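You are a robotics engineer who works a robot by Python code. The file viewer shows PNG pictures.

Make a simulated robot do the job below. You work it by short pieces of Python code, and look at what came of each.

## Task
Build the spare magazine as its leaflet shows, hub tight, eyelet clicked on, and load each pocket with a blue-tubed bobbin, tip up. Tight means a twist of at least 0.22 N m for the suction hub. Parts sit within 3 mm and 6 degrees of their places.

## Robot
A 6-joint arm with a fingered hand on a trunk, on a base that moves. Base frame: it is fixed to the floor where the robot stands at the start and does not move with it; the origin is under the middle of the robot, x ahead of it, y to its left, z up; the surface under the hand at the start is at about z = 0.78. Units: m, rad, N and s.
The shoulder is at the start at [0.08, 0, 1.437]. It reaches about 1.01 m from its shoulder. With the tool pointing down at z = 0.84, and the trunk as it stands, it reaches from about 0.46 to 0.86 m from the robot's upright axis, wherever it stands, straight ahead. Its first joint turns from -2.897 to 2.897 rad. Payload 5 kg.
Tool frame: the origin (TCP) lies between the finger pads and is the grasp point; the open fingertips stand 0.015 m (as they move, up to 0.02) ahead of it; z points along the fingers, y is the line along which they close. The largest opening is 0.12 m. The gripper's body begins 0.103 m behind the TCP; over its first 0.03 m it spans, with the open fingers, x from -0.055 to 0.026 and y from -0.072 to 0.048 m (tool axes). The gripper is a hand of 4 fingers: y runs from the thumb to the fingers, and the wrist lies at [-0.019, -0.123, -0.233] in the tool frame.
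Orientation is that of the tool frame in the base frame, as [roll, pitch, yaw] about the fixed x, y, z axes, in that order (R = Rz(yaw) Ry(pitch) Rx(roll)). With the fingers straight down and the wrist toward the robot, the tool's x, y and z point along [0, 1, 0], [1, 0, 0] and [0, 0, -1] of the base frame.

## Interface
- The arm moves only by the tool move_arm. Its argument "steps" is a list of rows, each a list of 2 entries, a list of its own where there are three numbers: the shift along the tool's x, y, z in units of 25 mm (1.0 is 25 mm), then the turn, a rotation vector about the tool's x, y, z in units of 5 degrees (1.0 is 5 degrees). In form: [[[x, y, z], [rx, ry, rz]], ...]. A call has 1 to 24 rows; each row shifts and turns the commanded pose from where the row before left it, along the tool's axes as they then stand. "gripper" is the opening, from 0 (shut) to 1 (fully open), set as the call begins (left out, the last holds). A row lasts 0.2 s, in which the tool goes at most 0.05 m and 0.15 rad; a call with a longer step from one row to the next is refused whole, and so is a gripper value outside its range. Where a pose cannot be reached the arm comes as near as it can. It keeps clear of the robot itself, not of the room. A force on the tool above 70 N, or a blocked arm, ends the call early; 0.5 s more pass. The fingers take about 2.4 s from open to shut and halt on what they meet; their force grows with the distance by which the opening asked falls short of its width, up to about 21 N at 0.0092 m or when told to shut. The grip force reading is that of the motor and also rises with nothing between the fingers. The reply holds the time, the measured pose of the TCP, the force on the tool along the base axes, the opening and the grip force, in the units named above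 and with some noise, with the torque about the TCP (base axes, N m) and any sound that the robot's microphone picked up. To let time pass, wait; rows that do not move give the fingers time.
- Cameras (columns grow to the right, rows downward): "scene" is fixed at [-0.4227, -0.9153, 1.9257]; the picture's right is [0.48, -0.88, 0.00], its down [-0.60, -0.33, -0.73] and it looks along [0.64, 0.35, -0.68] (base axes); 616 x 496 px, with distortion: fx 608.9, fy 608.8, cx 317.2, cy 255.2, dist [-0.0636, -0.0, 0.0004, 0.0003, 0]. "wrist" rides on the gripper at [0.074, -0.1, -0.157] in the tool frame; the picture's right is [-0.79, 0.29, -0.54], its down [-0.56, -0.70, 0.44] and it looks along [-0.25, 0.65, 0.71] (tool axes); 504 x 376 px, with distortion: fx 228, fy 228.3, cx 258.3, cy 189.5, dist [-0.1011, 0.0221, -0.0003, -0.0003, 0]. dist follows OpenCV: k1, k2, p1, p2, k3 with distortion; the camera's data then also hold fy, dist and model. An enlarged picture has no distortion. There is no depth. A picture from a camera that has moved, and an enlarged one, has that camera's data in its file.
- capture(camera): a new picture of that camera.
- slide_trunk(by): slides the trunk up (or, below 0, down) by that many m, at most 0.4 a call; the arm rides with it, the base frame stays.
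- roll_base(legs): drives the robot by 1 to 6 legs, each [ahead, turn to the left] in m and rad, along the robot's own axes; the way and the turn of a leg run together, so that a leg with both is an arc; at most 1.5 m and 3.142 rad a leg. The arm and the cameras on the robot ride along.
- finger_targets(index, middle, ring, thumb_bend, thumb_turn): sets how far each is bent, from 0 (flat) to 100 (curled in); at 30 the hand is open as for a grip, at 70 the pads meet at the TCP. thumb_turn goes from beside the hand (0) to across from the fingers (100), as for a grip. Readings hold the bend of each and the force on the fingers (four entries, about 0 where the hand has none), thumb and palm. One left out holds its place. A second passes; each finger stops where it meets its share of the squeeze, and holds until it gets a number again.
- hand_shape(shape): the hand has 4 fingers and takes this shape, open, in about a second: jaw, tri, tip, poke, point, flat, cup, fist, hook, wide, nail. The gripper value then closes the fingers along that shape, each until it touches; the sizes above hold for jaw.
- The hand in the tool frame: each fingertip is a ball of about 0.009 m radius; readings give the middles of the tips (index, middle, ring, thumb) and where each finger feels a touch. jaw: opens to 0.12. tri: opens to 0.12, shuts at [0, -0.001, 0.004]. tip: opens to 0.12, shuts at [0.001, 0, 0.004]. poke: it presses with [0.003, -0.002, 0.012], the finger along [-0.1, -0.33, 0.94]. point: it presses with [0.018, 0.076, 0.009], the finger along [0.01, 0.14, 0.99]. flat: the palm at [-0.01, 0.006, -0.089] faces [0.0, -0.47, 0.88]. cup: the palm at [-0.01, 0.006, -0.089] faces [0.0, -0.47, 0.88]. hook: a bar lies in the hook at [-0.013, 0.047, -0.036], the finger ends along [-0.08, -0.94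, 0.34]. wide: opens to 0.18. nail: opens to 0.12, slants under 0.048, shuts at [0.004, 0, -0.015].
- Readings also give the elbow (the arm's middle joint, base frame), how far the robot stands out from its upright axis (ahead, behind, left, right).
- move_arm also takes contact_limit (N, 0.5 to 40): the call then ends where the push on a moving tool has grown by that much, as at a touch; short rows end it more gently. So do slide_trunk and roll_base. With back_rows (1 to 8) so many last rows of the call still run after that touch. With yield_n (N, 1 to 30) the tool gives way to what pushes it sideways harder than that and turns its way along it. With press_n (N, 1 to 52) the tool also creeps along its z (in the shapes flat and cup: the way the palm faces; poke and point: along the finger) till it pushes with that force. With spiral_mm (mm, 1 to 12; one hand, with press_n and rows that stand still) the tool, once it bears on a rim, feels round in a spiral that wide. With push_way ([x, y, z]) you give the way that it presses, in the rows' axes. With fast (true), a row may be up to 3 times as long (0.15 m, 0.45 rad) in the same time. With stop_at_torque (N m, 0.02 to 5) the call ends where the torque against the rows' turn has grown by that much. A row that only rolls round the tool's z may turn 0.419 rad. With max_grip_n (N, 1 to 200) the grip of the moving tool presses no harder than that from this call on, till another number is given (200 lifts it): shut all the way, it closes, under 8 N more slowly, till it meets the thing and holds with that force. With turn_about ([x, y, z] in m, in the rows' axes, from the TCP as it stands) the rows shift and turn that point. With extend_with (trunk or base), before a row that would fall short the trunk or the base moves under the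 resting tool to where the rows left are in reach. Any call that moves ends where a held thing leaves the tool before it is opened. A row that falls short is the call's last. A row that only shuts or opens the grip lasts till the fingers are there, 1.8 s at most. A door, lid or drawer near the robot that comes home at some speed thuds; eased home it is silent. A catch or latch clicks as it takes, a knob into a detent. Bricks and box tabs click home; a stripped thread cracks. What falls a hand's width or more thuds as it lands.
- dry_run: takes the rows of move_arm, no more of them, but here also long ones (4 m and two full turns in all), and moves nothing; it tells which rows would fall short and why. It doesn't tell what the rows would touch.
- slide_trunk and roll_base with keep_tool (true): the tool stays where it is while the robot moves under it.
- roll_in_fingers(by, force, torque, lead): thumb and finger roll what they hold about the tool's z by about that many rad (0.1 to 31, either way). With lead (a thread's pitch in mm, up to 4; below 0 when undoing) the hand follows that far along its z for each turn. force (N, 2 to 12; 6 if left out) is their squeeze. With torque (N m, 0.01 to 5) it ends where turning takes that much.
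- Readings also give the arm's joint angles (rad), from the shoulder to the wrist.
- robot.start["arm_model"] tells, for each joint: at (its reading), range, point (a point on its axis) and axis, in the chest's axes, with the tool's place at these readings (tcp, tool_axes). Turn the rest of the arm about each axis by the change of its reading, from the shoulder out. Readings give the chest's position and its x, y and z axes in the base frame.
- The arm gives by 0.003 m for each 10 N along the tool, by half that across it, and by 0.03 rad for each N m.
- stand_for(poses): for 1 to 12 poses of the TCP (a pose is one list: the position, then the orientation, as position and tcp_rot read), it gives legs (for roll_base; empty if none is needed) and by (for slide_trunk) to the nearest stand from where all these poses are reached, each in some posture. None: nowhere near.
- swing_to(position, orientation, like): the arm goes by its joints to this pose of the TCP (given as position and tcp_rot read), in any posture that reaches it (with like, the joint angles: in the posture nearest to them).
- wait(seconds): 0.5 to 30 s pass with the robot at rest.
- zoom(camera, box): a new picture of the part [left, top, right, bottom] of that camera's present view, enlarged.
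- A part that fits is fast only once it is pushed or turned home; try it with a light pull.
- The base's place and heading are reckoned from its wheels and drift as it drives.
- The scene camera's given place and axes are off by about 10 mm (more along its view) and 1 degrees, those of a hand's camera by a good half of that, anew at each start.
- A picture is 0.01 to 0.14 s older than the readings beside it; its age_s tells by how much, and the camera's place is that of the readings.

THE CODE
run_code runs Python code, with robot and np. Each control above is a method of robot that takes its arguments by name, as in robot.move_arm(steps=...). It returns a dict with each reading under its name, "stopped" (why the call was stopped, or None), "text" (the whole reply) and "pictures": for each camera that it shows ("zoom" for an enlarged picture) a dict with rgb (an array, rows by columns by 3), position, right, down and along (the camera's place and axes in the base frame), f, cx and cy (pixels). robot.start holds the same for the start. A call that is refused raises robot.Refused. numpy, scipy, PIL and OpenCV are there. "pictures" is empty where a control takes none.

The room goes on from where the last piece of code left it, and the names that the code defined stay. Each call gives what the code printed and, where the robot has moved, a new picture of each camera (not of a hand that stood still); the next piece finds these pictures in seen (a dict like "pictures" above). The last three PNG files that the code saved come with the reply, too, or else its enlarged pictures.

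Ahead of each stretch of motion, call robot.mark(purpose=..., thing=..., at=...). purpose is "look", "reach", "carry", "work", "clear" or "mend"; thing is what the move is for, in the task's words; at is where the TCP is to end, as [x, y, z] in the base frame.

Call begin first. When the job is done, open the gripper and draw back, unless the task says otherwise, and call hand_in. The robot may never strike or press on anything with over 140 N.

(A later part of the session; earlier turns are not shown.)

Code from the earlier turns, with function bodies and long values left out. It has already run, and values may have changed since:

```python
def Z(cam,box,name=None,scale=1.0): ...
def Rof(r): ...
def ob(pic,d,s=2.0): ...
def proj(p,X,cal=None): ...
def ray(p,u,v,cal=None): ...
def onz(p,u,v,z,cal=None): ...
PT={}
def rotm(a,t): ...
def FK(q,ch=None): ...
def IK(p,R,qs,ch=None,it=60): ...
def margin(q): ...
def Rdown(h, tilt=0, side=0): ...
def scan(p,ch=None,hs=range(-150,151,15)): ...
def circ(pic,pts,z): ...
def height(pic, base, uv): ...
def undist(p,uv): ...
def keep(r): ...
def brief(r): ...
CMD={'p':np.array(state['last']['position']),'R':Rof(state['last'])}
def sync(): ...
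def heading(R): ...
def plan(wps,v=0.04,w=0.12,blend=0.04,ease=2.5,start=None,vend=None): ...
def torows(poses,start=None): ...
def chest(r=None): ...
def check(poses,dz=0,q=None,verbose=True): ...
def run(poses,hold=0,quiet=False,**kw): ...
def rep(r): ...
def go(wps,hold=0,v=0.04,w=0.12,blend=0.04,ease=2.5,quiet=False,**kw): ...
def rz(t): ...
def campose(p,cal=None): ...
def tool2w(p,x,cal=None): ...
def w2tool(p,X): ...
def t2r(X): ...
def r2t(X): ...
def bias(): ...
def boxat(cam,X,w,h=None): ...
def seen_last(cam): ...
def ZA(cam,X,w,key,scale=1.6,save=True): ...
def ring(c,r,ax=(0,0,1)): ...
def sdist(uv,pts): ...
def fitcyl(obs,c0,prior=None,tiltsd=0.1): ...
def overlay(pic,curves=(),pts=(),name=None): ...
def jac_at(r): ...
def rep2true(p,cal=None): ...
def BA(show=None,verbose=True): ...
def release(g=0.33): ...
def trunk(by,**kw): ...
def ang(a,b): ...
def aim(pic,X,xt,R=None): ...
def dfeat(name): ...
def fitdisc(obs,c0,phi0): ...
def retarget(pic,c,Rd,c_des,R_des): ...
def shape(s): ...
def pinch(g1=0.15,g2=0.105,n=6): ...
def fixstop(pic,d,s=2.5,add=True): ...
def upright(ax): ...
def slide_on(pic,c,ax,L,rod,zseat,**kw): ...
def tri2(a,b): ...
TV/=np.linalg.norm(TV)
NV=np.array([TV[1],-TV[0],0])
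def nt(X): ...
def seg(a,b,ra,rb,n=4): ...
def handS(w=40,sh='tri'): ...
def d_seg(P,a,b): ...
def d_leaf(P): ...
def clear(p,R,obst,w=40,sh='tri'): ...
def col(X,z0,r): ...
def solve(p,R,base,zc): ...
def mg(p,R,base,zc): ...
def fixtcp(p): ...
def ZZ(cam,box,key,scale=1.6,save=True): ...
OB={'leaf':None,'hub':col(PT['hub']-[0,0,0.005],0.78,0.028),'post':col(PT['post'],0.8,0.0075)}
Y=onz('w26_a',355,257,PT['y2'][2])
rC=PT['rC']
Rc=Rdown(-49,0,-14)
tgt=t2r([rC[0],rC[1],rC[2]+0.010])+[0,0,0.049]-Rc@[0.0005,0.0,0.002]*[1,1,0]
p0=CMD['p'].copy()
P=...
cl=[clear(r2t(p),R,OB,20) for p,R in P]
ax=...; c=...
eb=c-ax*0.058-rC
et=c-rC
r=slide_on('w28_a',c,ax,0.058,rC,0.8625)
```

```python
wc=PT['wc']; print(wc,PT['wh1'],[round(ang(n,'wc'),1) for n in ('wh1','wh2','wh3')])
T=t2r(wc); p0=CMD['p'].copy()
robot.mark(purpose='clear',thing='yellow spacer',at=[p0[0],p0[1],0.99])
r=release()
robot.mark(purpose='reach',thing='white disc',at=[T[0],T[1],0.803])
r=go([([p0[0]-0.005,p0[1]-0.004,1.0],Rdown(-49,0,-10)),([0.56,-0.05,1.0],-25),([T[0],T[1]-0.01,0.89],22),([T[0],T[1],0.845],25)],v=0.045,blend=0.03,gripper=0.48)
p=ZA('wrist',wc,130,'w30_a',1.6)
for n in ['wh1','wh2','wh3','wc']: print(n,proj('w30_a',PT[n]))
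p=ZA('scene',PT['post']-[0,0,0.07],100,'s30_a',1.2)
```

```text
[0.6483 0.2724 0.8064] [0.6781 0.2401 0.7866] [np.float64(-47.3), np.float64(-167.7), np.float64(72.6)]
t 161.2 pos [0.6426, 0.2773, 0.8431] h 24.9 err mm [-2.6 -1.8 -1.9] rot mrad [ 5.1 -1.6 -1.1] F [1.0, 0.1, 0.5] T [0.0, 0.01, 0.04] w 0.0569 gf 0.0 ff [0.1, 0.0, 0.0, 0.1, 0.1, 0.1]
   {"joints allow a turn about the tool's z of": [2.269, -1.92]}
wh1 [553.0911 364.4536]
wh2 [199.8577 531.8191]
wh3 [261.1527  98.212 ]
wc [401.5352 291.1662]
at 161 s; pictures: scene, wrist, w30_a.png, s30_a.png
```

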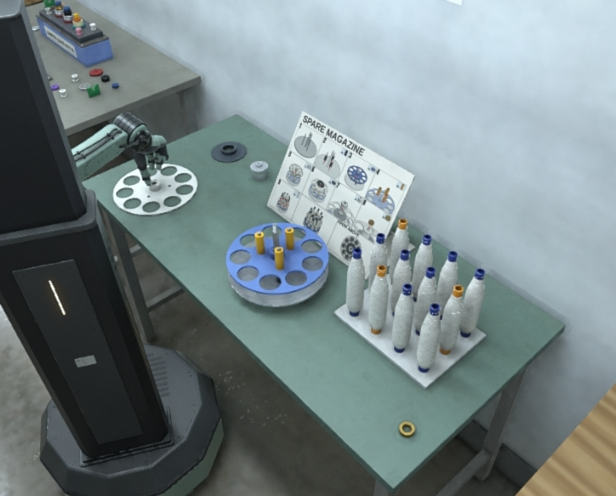

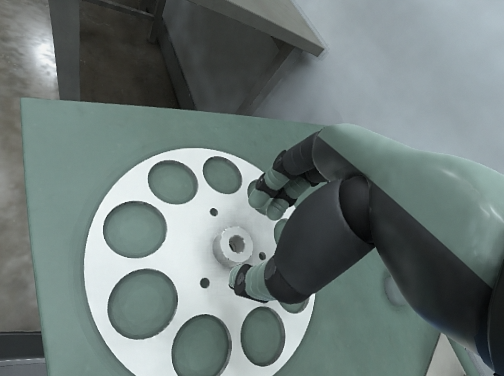

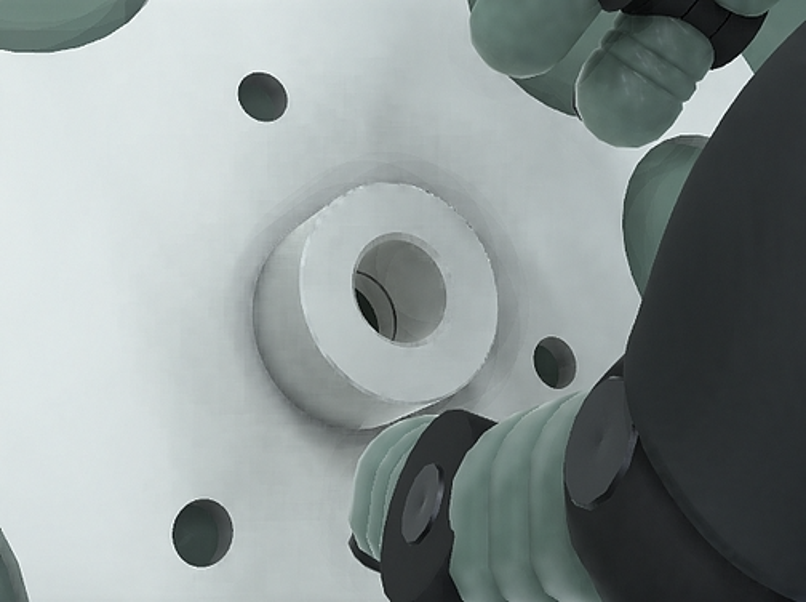

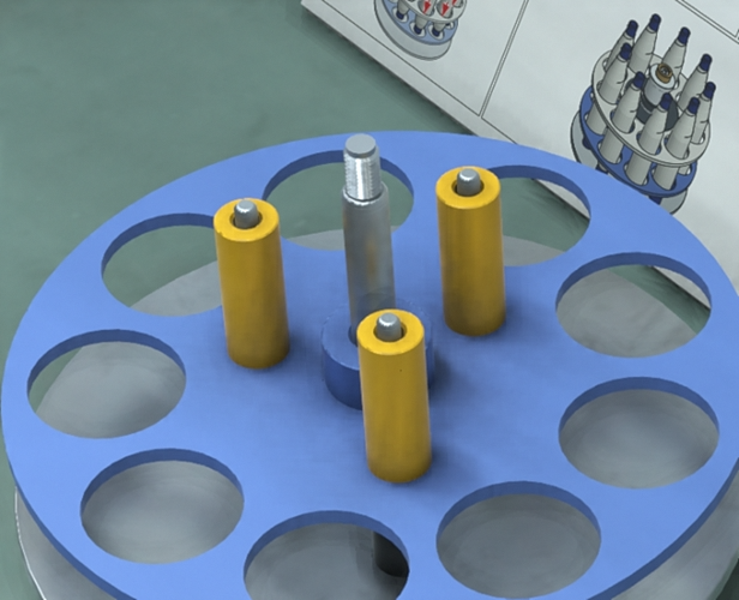

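```python
fixstop('w30_a',dict(wh1=(555,362),wh2=(203,533),wh3=(262,97),wc=(400,289)))
tgt=aim('w30_a',PT['wc'],[0,0.001,-0.0025])
r=go([(tgt+[0,0,0.022],None),(tgt,None)],v=0.012,ease=1.5,blend=0.01)
r=run([],hold=1,gripper=0.26,max_grip_n=9)
r=run([],hold=2,gripper=0.18,max_grip_n=9); print(r['fingertips'])
p=ZZ('wrist',[200,175,320,275],'w31_a',1.5)
```

```text
stop fix [-0.2 -0.  -0.2  0.2  0.2 -0.7] res [-0.4  0.6 -0.8 -0.9 -0.   0.1  1.   0.5]
t 162.6 pos [0.6436, 0.2798, 0.8034] h 24.9 err mm [-2.  -1.2 -0.9] rot mrad [ 6.  -3.4 -1.1] F [0.6, 0.2, 0.9] T [-0.02, -0.01, 0.03] w 0.0569 gf 0.1 ff [0.0, 0.1, 0.0, 0.0, 0.0, 0.1]
   {"joints allow a turn about the tool's z of": [2.967, -2.618]}
t 164.1 pos [0.6436, 0.2798, 0.8034] h 24.9 err mm [-2.  -1.2 -0.9] rot mrad [ 6.  -3.4 -1.1] F [-0.4, 1.0, -0.9] T [0.01, -0.03, 0.0] w 0.0331 gf 4.3 ff [3.5, 3.2, 0.0, 0.0, 5.8, 0.0]
   {'mean force': [-0.03, -0.22, -0.1], 'touch': [[0.0076, 0.0173, 0.0048], [-0.0096, 0.0185, 0.0037], None, [0.0003, -0.0181, 0.0023]], "joints allow a turn about the tool's z of": [2.967, -2.618]}
t 164.9 pos [0.6438, 0.2799, 0.8036] h 24.9 err mm [-1.8 -1.1 -0.7] rot mrad [ 6.  -3.4 -1.1] F [0.9, 0.9, -0.5] T [0.04, -0.02, 0.02] w 0.0296 gf 8.6 ff [4.1, 3.4, 0.1, 0.1, 6.8, 0.0]
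   {'mean force': [0.25, 0.39, -0.02], 'touch': [[0.0087, 0.0174, 0.0048], [-0.0091, 0.0175, 0.004], None, [0.0008, -0.0187, 0.0028]], "joints allow a turn about the tool's z of": [2.967, -2.618]}
[[0.0111, 0.0219, 0.0046], [-0.0109, 0.0223, 0.0038], [-0.033, -0.0054, -0.0778], [0.0, -0.0257, 0.0029]]
at 165 s; pictures: scene, wrist, w31_a.png
```

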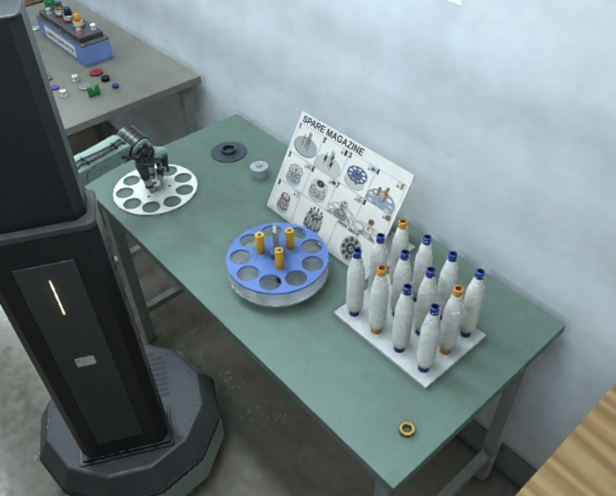

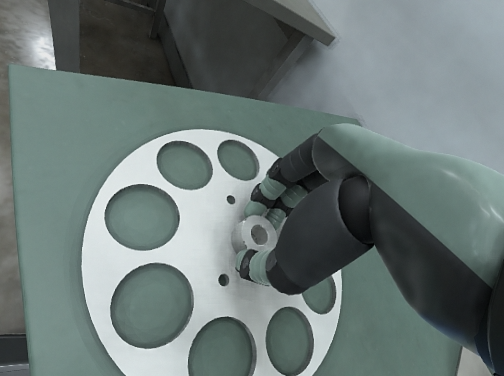

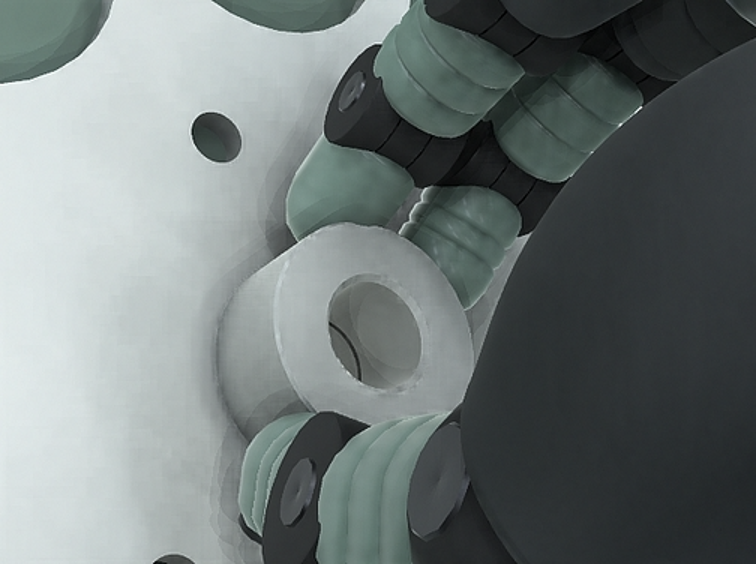

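```python
post=PT['post']
robot.mark(purpose='carry',thing='white disc',at=list(t2r([post[0],post[1],0.943])))
p0=CMD['p'].copy()
r=go([(p0+[0,0,0.03],None)],v=0.012,ease=1)
assert r['finger forces'][4]>4 and r['contact_force'][2]<-1
c=tool2w('w31_a',w2tool('w31_a',PT['wc']-[0,0,0.0197]))
hd=25-91.7; tR=Rdown(hd); off=w2tool('w31_a',PT['wc']-[0,0,0.0197]); print(off)
tgt=t2r([post[0],post[1],0.9668+0.005+0.012])-tR@off
r=go([(p0+[0,-0.005,0.09],22),([0.57,0.06,1.02],-20),(tgt+[0.01,0.05,0.02],hd+4),(tgt,hd)],v=0.03,w=0.08,blend=0.04,ease=3)
p=ZZ('wrist',[195,175,315,295],'w32_a',1.8)
p=ZA('scene',[post[0],post[1],0.96],125,'s32_a',1.6)
```

```text
t 166.1 pos [0.6448, 0.2806, 0.8335] h 24.9 err mm [-0.8 -0.4 -0.8] rot mrad [ 5.1 -1.6 -1.1] F [0.3, 0.5, -3.8] T [0.03, -0.02, -0.01] w 0.0253 gf 8.8 ff [3.5, 3.9, 0.1, 0.1, 6.9, 0.1]
   {'touch': [[0.0092, 0.0174, 0.0048], [-0.0079, 0.0181, 0.0099], None, [0.0005, -0.0182, 0.0029]], "joints allow a turn about the tool's z of": [2.443, -1.92]}
[-0.001   0.0003  0.0176]
t 172.2 pos [0.5043, -0.2667, 0.9995] h -66.5 err mm [-0.6 -2.8 -1.9] rot mrad [-3.  -4.6  4.3] F [1.1, -1.2, -2.4] T [0.0, -0.02, -0.02] w 0.025 gf 8.5 ff [3.5, 4.1, 0.1, 0.0, 6.7, 0.0]
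   {'touch': [[0.0099, 0.0171, 0.0045], [-0.008, 0.0178, 0.0091], None, [-0.0001, -0.018, 0.0032]], "joints allow a turn about the tool's z of": [1.571, -0.873]}
at 172 s; pictures: scene, wrist, w32_a.png, s32_a.png
```

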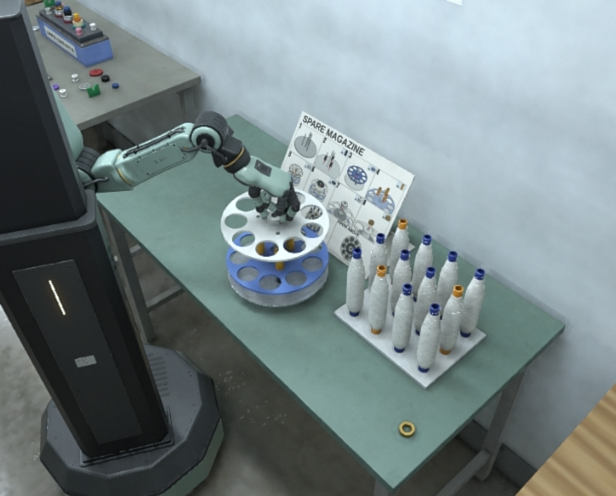

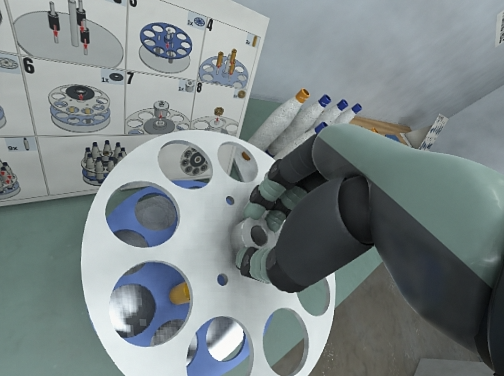

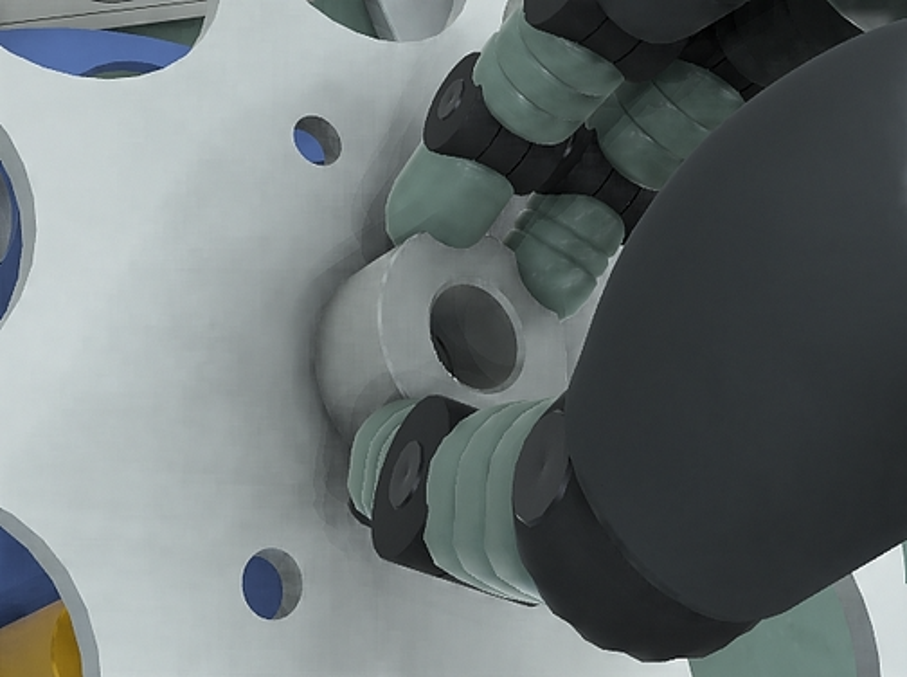

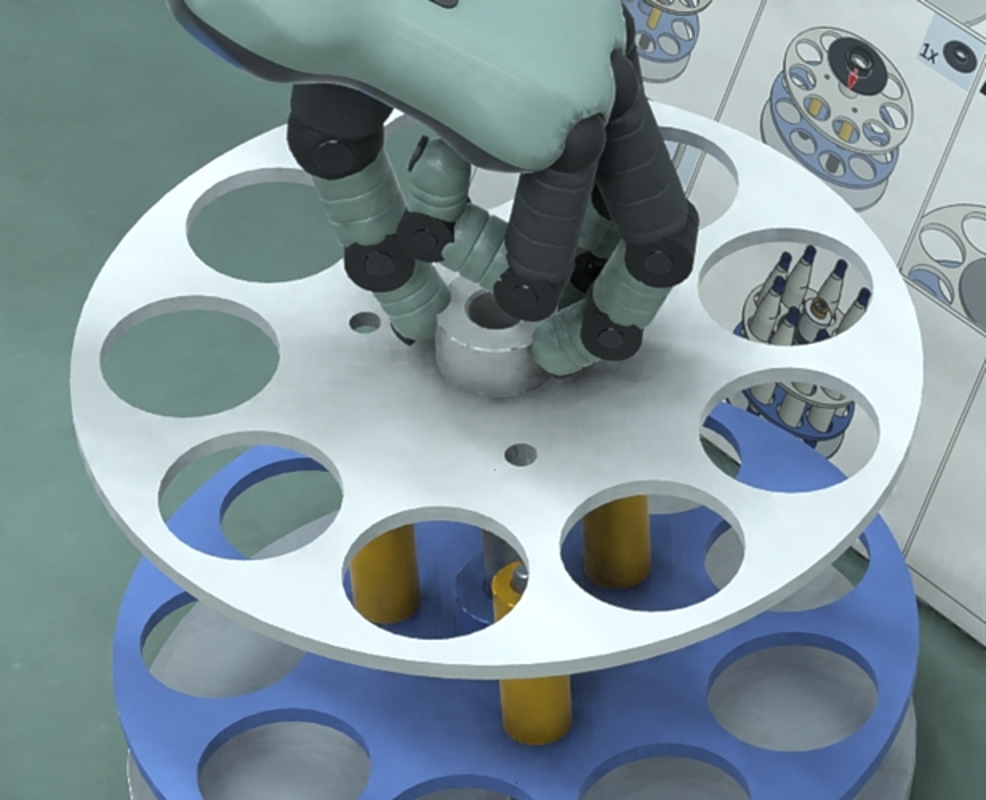

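```python
c,Rd=fitdisc([('s32_a','p-140',(435.5,573)),('s32_a','p-100',(653,546)),('s32_a','p-60',(789.5,430)),('s32_a','p-20',(786.5,287)),('s32_a','p-180',(251,495.5)),('s32_a','p-220',(190,356)),('s32_a','h2',(521,454)),('s32_a','h3',(365,322)),
  ('w32_a','h1',(317,140)),('w32_a','h3',(272,583)),('w32_a','c',(477,335))],tool2w('w32_a',[0,0,0.018]),-19.3)
print(c-post,w2tool('w32_a',c))
```

```text
centre [ 0.5001 -0.2719  0.9799] tilt [ 3.3814 -1.8844] phi -19.56 res [ 0.5  0.1 -1.3 -0.2 -1.5 -0.6 -2.7 -1.6  0.9 -0.   0.9 -0.4 -0.4  0.7  0.9  0.4  0.7  3.1  1.3 -3.1 -1.6  0.2]
[-0.0007 -0.0023  0.0131] [-0.0006  0.0005  0.0218]
at 172 s; pictures: none, as the robot has not moved
```

```python
tp,tR=retarget('w32_a',c,Rd,[post[0],post[1],0.975],rz(np.radians(-19.25)))
e=tp.copy(); e[2]-=0.975-0.9235
r=go([(tp,tR),(e,tR)],v=0.007,w=0.03,blend=0.002,ease=1,contact_limit=3)
p=ZA('scene',[post[0],post[1],0.92],125,'s33_a',1.6)
```

```text
STOPPED: stopped in row 11: the force on the tool changed by as much as was asked; the commanded pose now lies on the row's line, as far along as the tool got
t 175.5 pos [0.5049, -0.262, 0.9478] h -66.2 err mm [0. 0. 0.] rot mrad [0. 0. 0.] F [0.6, 0.9, -2.8] T [0.02, -0.03, 0.03] w 0.025 gf 8.0 ff [3.7, 4.2, 0.1, 0.0, 7.1, 0.0]
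   {'touch': [[0.0095, 0.0164, 0.005], [-0.0081, 0.0178, 0.0104], None, [0.0005, -0.0183, 0.0033]], "joints allow a turn about the tool's z of": [1.92, -2.269], 'stopped in row 11': "the force on the tool changed by as much as was asked; the commanded pose now lies on the row's line, as far along as the tool got"}
at 175 s; pictures: scene, wrist, s33_a.png
```

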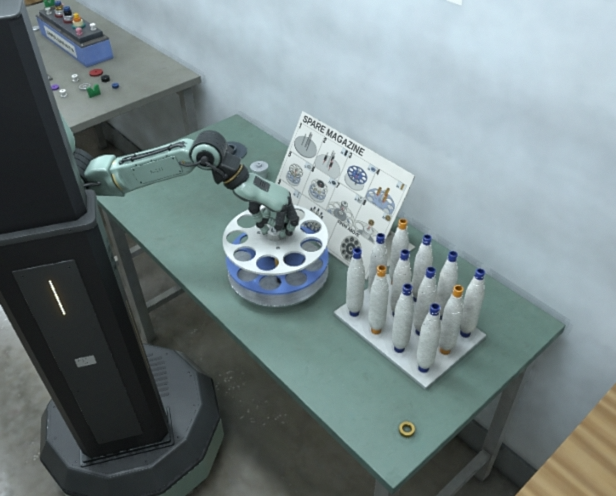

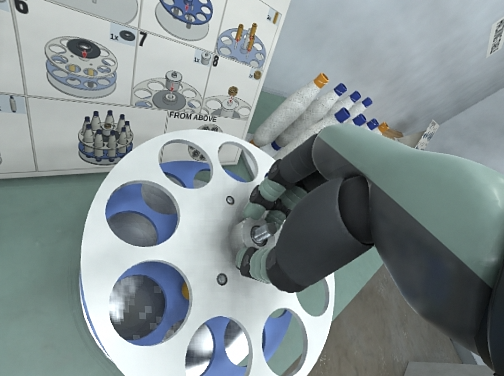

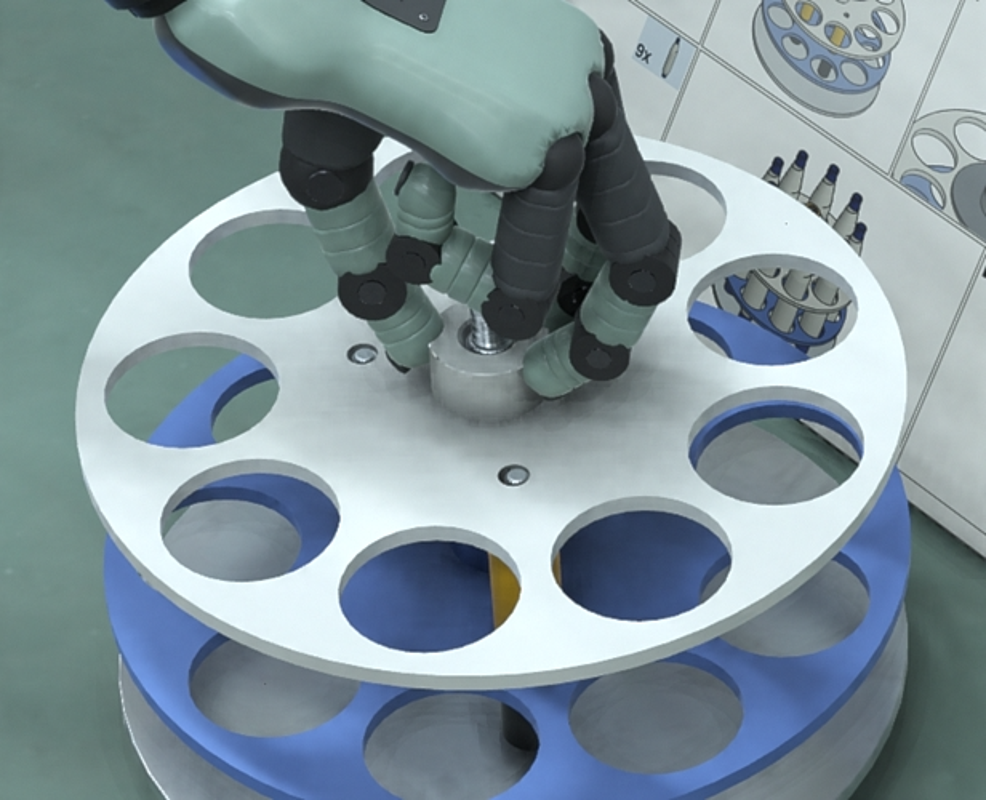

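```python
BA(['cov','hub','post'])
cov=PT['cov']
for z in (0.780,0.783,0.786): print(z,circ('w26_c',[(75,140),(200,14),(731,450),(600,553),(340,468),(130,278),(500,120),(110,40)],z))
print(circ('w26_c',[(325,170),(378,126),(609,320),(555,367),(430,318),(520,190)],cov[2]))
hub=PT['hub']
for z in (0.819,0.822): print(z,circ('w26_b',[(270,250),(400,109),(620,340),(490,478),(350,425),(540,170)],z))
for z in (0.779,0.782): print(z,circ('w26_b',[(162,360),(185,285),(185,445),(250,505),(335,530)],z))
T=t2r(cov); p0=CMD['p'].copy()
robot.mark(purpose='clear',thing='white disc',at=[p0[0],p0[1],1.0])
r=run([],hold=1,gripper=0.42,quiet=True)
robot.mark(purpose='reach',thing='cover',at=[T[0],T[1],0.80])
P=plan([([p0[0],p0[1],1.01],None),([0.66,-0.02,1.0],-35),([T[0]-0.03,T[1]-0.02,0.89],-8),([T[0],T[1],0.835],-5)],v=0.045,blend=0.03)
check(P); print(min(clear(r2t(p),R,{'leaf':None},70)['leaf'] for p,R in P))
r=run(P,gripper=0.6)
p=ZA('wrist',cov,130,'w34_a',1.6); print(proj('w34_a',cov))
p=ZA('scene',[post[0],post[1],0.92],80,'s34_a',1.5)
```

```text
cost 30.2 n 430
{'scene': array([-0.0074,  0.0027, -0.0029, -0.0052, -0.0057,  0.007 ]), 'wrist': array([ 0.0016,  0.0001, -0.005 , -0.0018,  0.006 ,  0.0008]), 'dq': array([-0.    ,  0.0005,  0.0003, -0.0012,  0.0005,  0.0003])}
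DR {0: array([0., 0., 0.]), 1: array([-0.0034, -0.0055, -0.0121])} [0.0006 0.0005 0.0014]
cov [0.9265 0.1874 0.7972] [0.0015 0.0011 0.0011]
hub [0.8579 0.0188 0.8314] [0.0014 0.0009 0.0011]
post [ 0.5008 -0.2696  0.9666] [0.0007 0.0006 0.001 ]
0.78 (array([0.9307, 0.1893]), np.float64(0.1222), np.float64(0.00045))
0.783 (array([0.9278, 0.1875]), np.float64(0.1206), np.float64(0.00045))
0.786 (array([0.9249, 0.1856]), np.float64(0.119), np.float64(0.00044))
(array([0.9268, 0.1873]), np.float64(0.0515), np.float64(0.00021))
0.819 (array([0.8605, 0.0184]), np.float64(0.0565), np.float64(0.00026))
0.822 (array([0.858 , 0.0189]), np.float64(0.0556), np.float64(0.00025))
0.779 (array([0.8591, 0.0186]), np.float64(0.0479), np.float64(0.00017))
0.782 (array([0.8571, 0.019 ]), np.float64(0.0473), np.float64(0.00016))
rows 19 margin 0.45 err 0.0000 dq 0.19 elbow low [0.2836 0.2036 1.0986] q end [ 0.856   0.4435  0.      0.9824 -0.0234 -0.7805  0.0383]
104
t 181.3 pos [0.9245, 0.1971, 0.835] h -5.1 err mm [ 0.2 -0.9  0. ] rot mrad [-2.5  5.8 -2.5] F [-0.2, 0.0, -0.8] T [-0.01, -0.01, -0.03] w 0.0695 gf 0.1 ff [0.0, 0.1, 0.1, 0.1, 0.1, 0.0]
   {"joints allow a turn about the tool's z of": [1.047, -0.873]}
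[401.7377 294.3575]
at 181 s; pictures: scene, wrist, w34_a.png, s34_a.png
```

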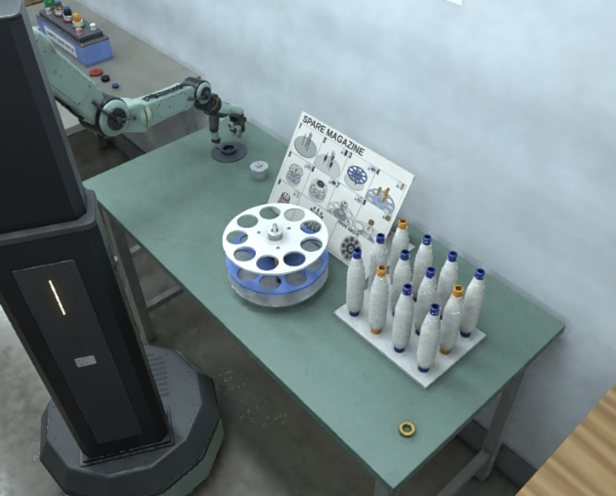

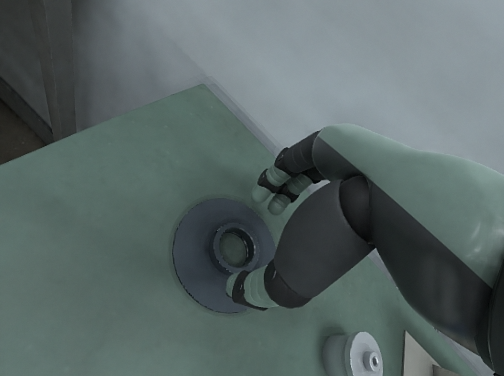

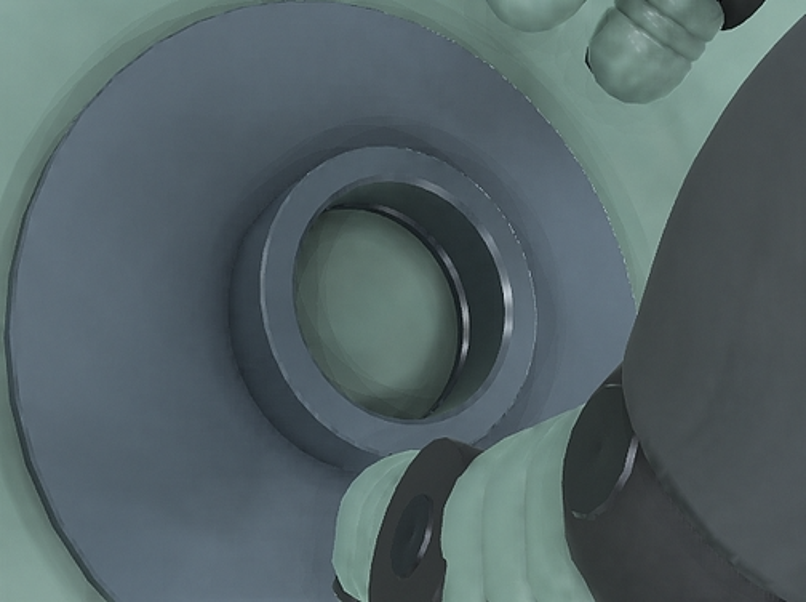

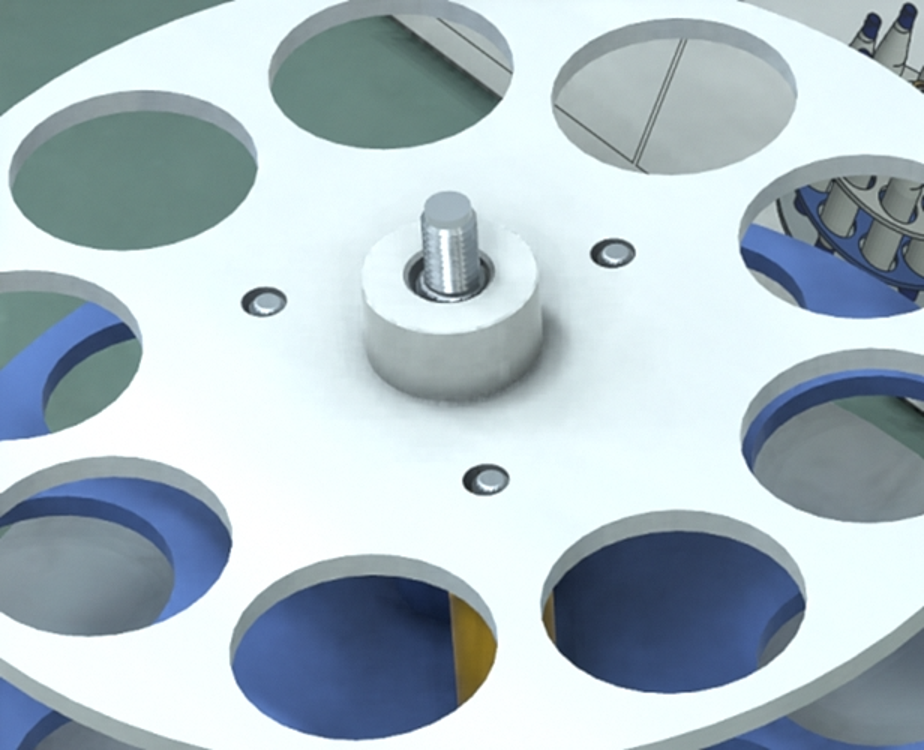

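```python
C=circ('w34_a',[(260,280),(385,146),(537,310),(290,400),(470,180),(300,185)],cov[2]); print(C)
Y=np.r_[C[0],cov[2]]
tgt=aim('w34_a',Y,[0,0.0008,0.0012]); print(tgt)
r=go([(tgt+[0,0,0.018],None),(tgt,None)],v=0.006,ease=1,blend=0.01,contact_limit=2.5,gripper=0.52)
r=run([],hold=2,gripper=0.385,max_grip_n=6); print(r['fingertips'])
p=ZZ('wrist',[190,170,320,290],'w35_a',1.6)
p=ZA('scene',cov,50,'s35_a',1.4)
```

```text
(array([0.926 , 0.1863]), np.float64(0.053), np.float64(0.0003))
[0.9219 0.1975 0.7985]
STOPPED: stopped in row 8: the force on the tool changed by as much as was asked; the commanded pose now lies on the row's line, as far along as the tool got
t 183.7 pos [0.9234, 0.1968, 0.8] h -5.1 err mm [0. 0. 0.] rot mrad [0. 0. 0.] F [0.6, 0.6, 0.4] T [-0.01, -0.06, 0.02] w 0.0626 gf 0.0 ff [0.4, 0.4, 0.1, 0.1, 0.1, 0.0]
   {'touch': [[0.0174, 0.0419, 0.0139], [-0.0176, 0.0385, 0.0154], None, None], "joints allow a turn about the tool's z of": [0.873, -0.698], 'stopped in row 8': "the force on the tool changed by as much as was asked; the commanded pose now lies on the row's line, as far along as the tool got"}
t 185.2 pos [0.9236, 0.1966, 0.8] h -5.1 err mm [ 0.2 -0.2  0. ] rot mrad [0. 0. 0.] F [0.3, 0.4, 1.5] T [0.0, -0.01, -0.01] w 0.0465 gf 3.6 ff [3.5, 1.5, 0.1, 0.1, 3.7, 0.0]
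   {'mean force': [0.05, -0.02, 0.83], 'touch': [[0.0097, 0.0282, 0.0084], [-0.0092, 0.0243, 0.0047], None, [-0.0002, -0.0245, 0.0034]], "joints allow a turn about the tool's z of": [0.873, -0.698]}
[[0.0109, 0.0317, 0.006], [-0.0114, 0.0323, 0.0034], [-0.0323, -0.0081, -0.0734], [0.0003, -0.0342, 0.0028]]
at 185 s; pictures: scene, wrist, w35_a.png, s35_a.png
```

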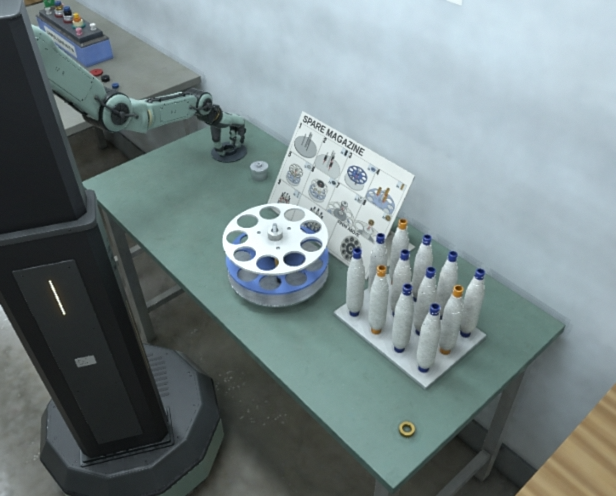

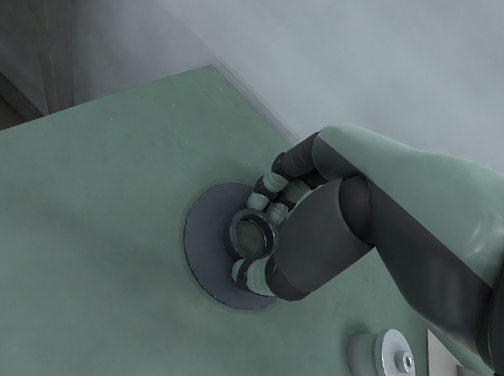

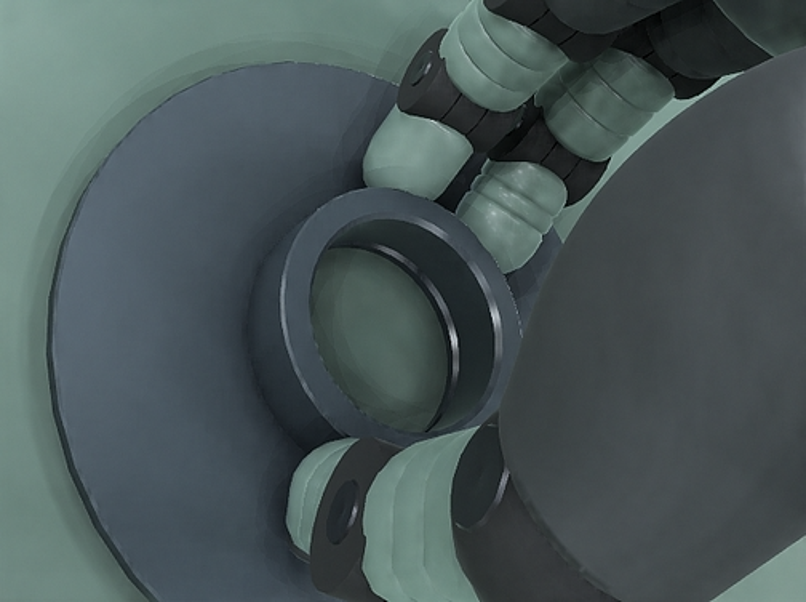

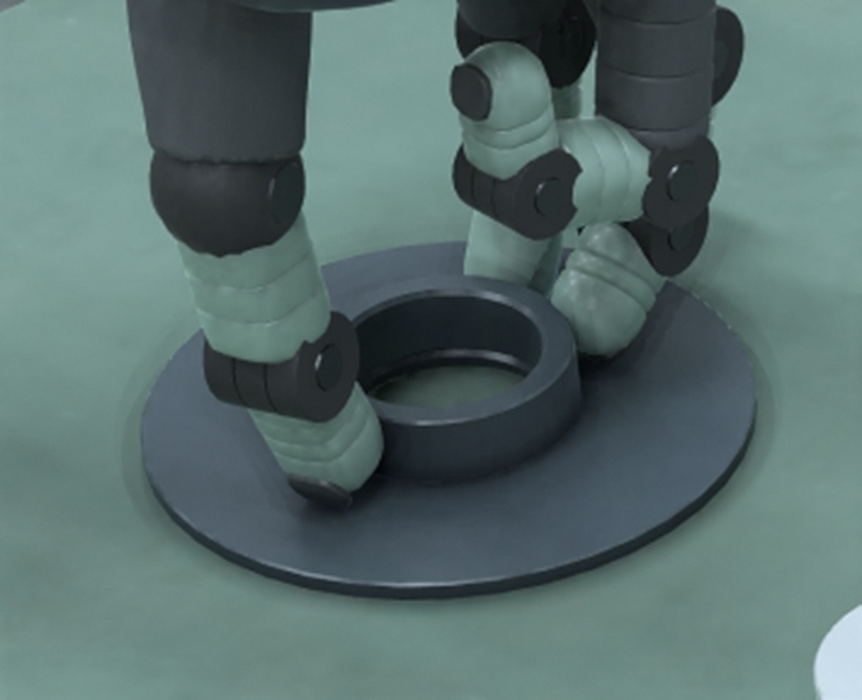

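```python
robot.mark(purpose='carry',thing='cover',at=list(t2r([post[0],post[1],0.947])))
r=go([(CMD['p']+[0,0,0.02],None)],v=0.007,ease=1,hold=2); print(r['fingertips'])
p=ZZ('wrist',[175,170,320,315],'w36_a',1.8)
p=ZA('scene',cov+[0,0,0.01],50,'s36_a',1.4)
```

```text
t 186.6 pos [0.9218, 0.1955, 0.8181] h -5.1 err mm [-1.6 -1.3 -1.9] rot mrad [ 0.2  2.  -0. ] F [-0.5, -0.7, 0.0] T [0.01, 0.02, 0.02] w 0.0465 gf 0.6 ff [0.6, 0.0, 0.1, 0.1, 0.8, 0.0]
   {'mean force': [-0.09, -0.27, -0.63], 'touch': [[0.0077, 0.0252, 0.0046], None, None, [0.0005, -0.0261, 0.0039]], "joints allow a turn about the tool's z of": [0.873, -0.698]}
[[0.0111, 0.0328, 0.0047], [-0.0125, 0.0323, 0.0047], [-0.0328, -0.0087, -0.0669], [0.0002, -0.0349, 0.0042]]
at 187 s; pictures: scene, wrist, w36_a.png, s36_a.png
```

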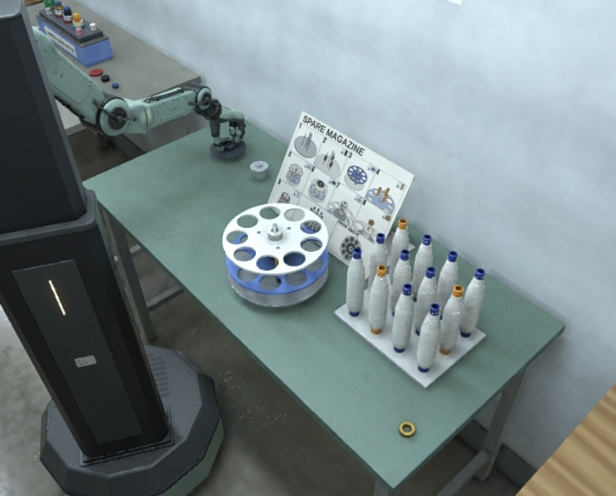

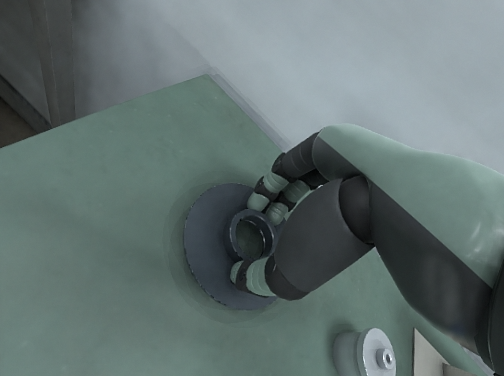

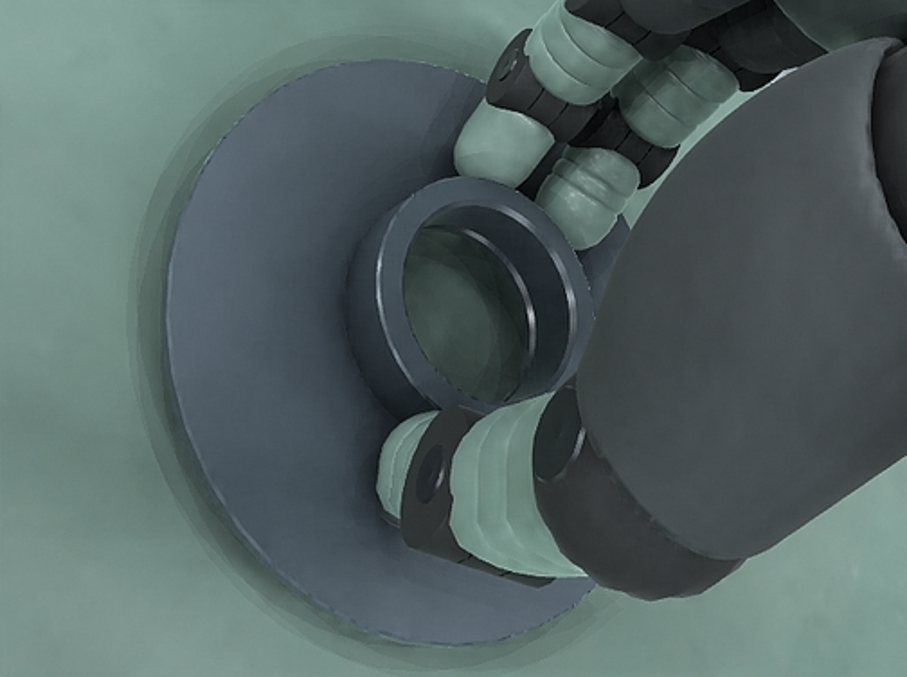

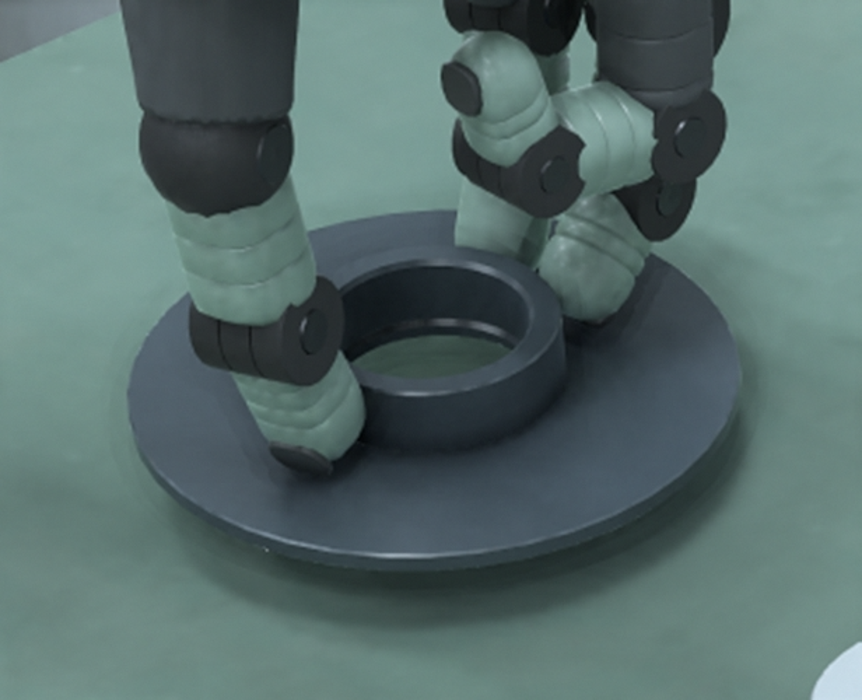

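```python
r=run([],hold=3,gripper=0.335,max_grip_n=5); print(r['fingertips'])
p=ZZ('wrist',[175,170,320,315],'w36_b',1.8)
p=ZA('scene',cov+[0,0,0.01],50,'s36_b',1.4)
```

```text
t 187.7 pos [0.9221, 0.1955, 0.8183] h -5.1 err mm [-1.3 -1.3 -1.7] rot mrad [ 0.2  2.  -0. ] F [-0.5, 0.2, -1.0] T [0.03, 0.01, -0.02] w 0.0472 gf 5.1 ff [2.1, 2.2, 0.0, 0.1, 4.8, 0.0]
   {'mean force': [0.12, 0.05, -0.61], 'touch': [[0.0079, 0.0251, 0.0056], [-0.0092, 0.0238, 0.0042], None, [0.001, -0.0259, 0.0048]], "joints allow a turn about the tool's z of": [0.873, -0.698]}
[[0.011, 0.0319, 0.0047], [-0.0126, 0.0317, 0.0038], [-0.0333, -0.0069, -0.0739], [0.0008, -0.0346, 0.0027]]
at 188 s; pictures: scene, wrist, w36_b.png, s36_b.png
```

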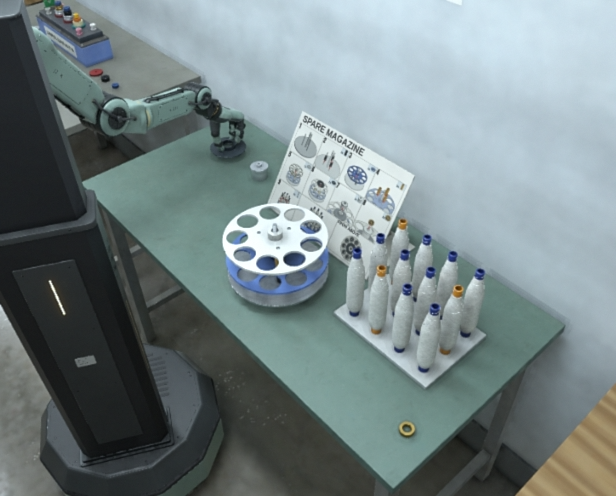

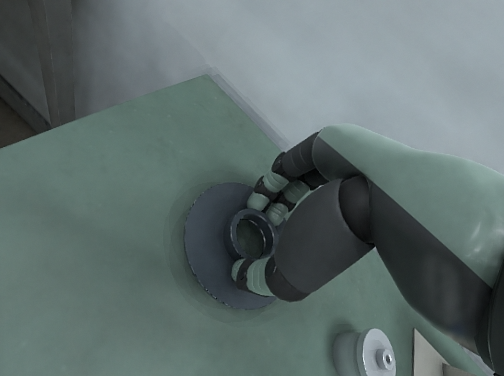

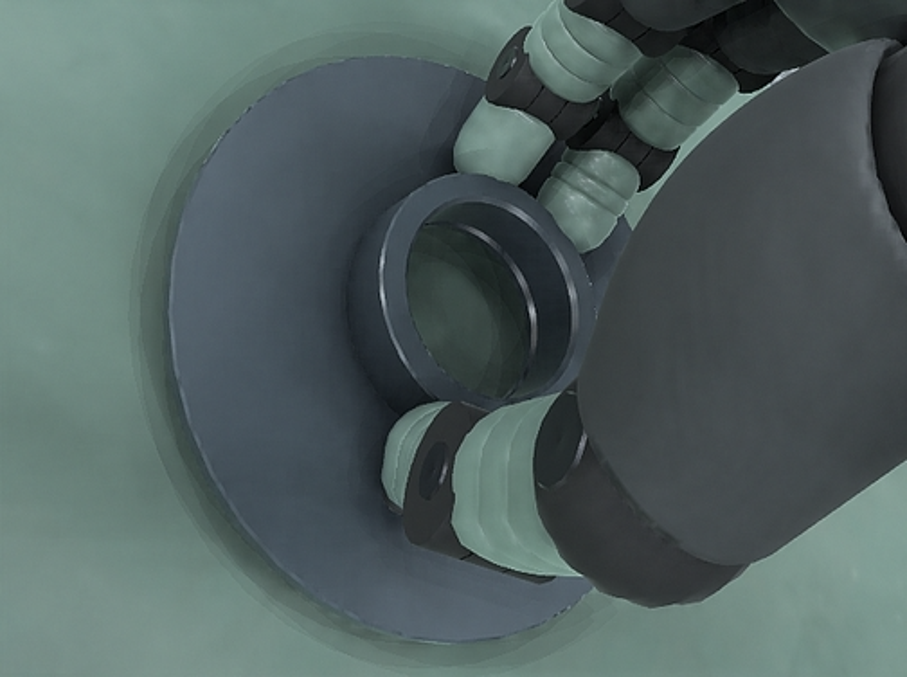

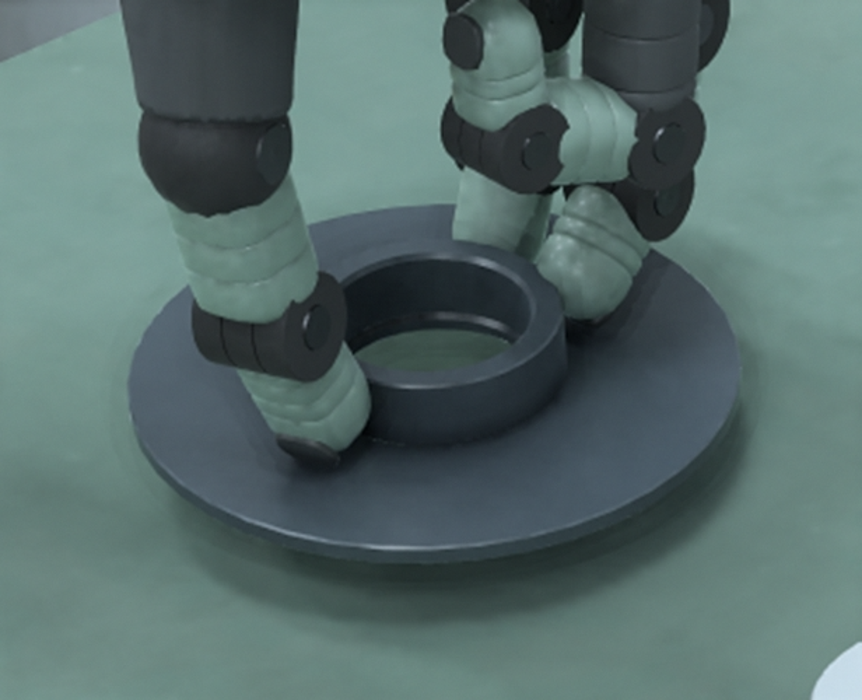

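```python
p0=CMD['p'].copy(); tR=Rdown(-55)
tgt=t2r([post[0],post[1],0.979])-tR@[0,0.0,0]+[0.0008,0.0012,0.001]
r=go([(p0+[-0.01,0,0.06],None),([0.70,0.03,0.99],-30),(tgt+[0.02,0.04,0.03],-52),(tgt+[0,0,0.025],-55),(tgt,-55)],v=0.03,w=0.08,blend=0.03,ease=3)
p=ZZ('wrist',[175,170,320,315],'w37_a',1.8)
p=ZA('scene',[post[0],post[1],0.955],70,'s37_a',1.6)
```

```text
t 194.2 pos [0.5039, -0.2631, 0.978] h -54.8 err mm [-1.1 -0.2 -2. ] rot mrad [-2.4 -2.9  4.1] F [-0.5, -0.2, 0.2] T [0.0, -0.03, 0.01] w 0.0469 gf 5.0 ff [2.2, 2.4, 0.0, 0.0, 4.4, 0.0]
   {'touch': [[0.0084, 0.0264, 0.0051], [-0.0085, 0.0232, 0.0042], None, [0.0011, -0.0252, 0.0032]], "joints allow a turn about the tool's z of": [1.745, -0.698]}
at 194 s; pictures: scene, wrist, w37_a.png, s37_a.png
```

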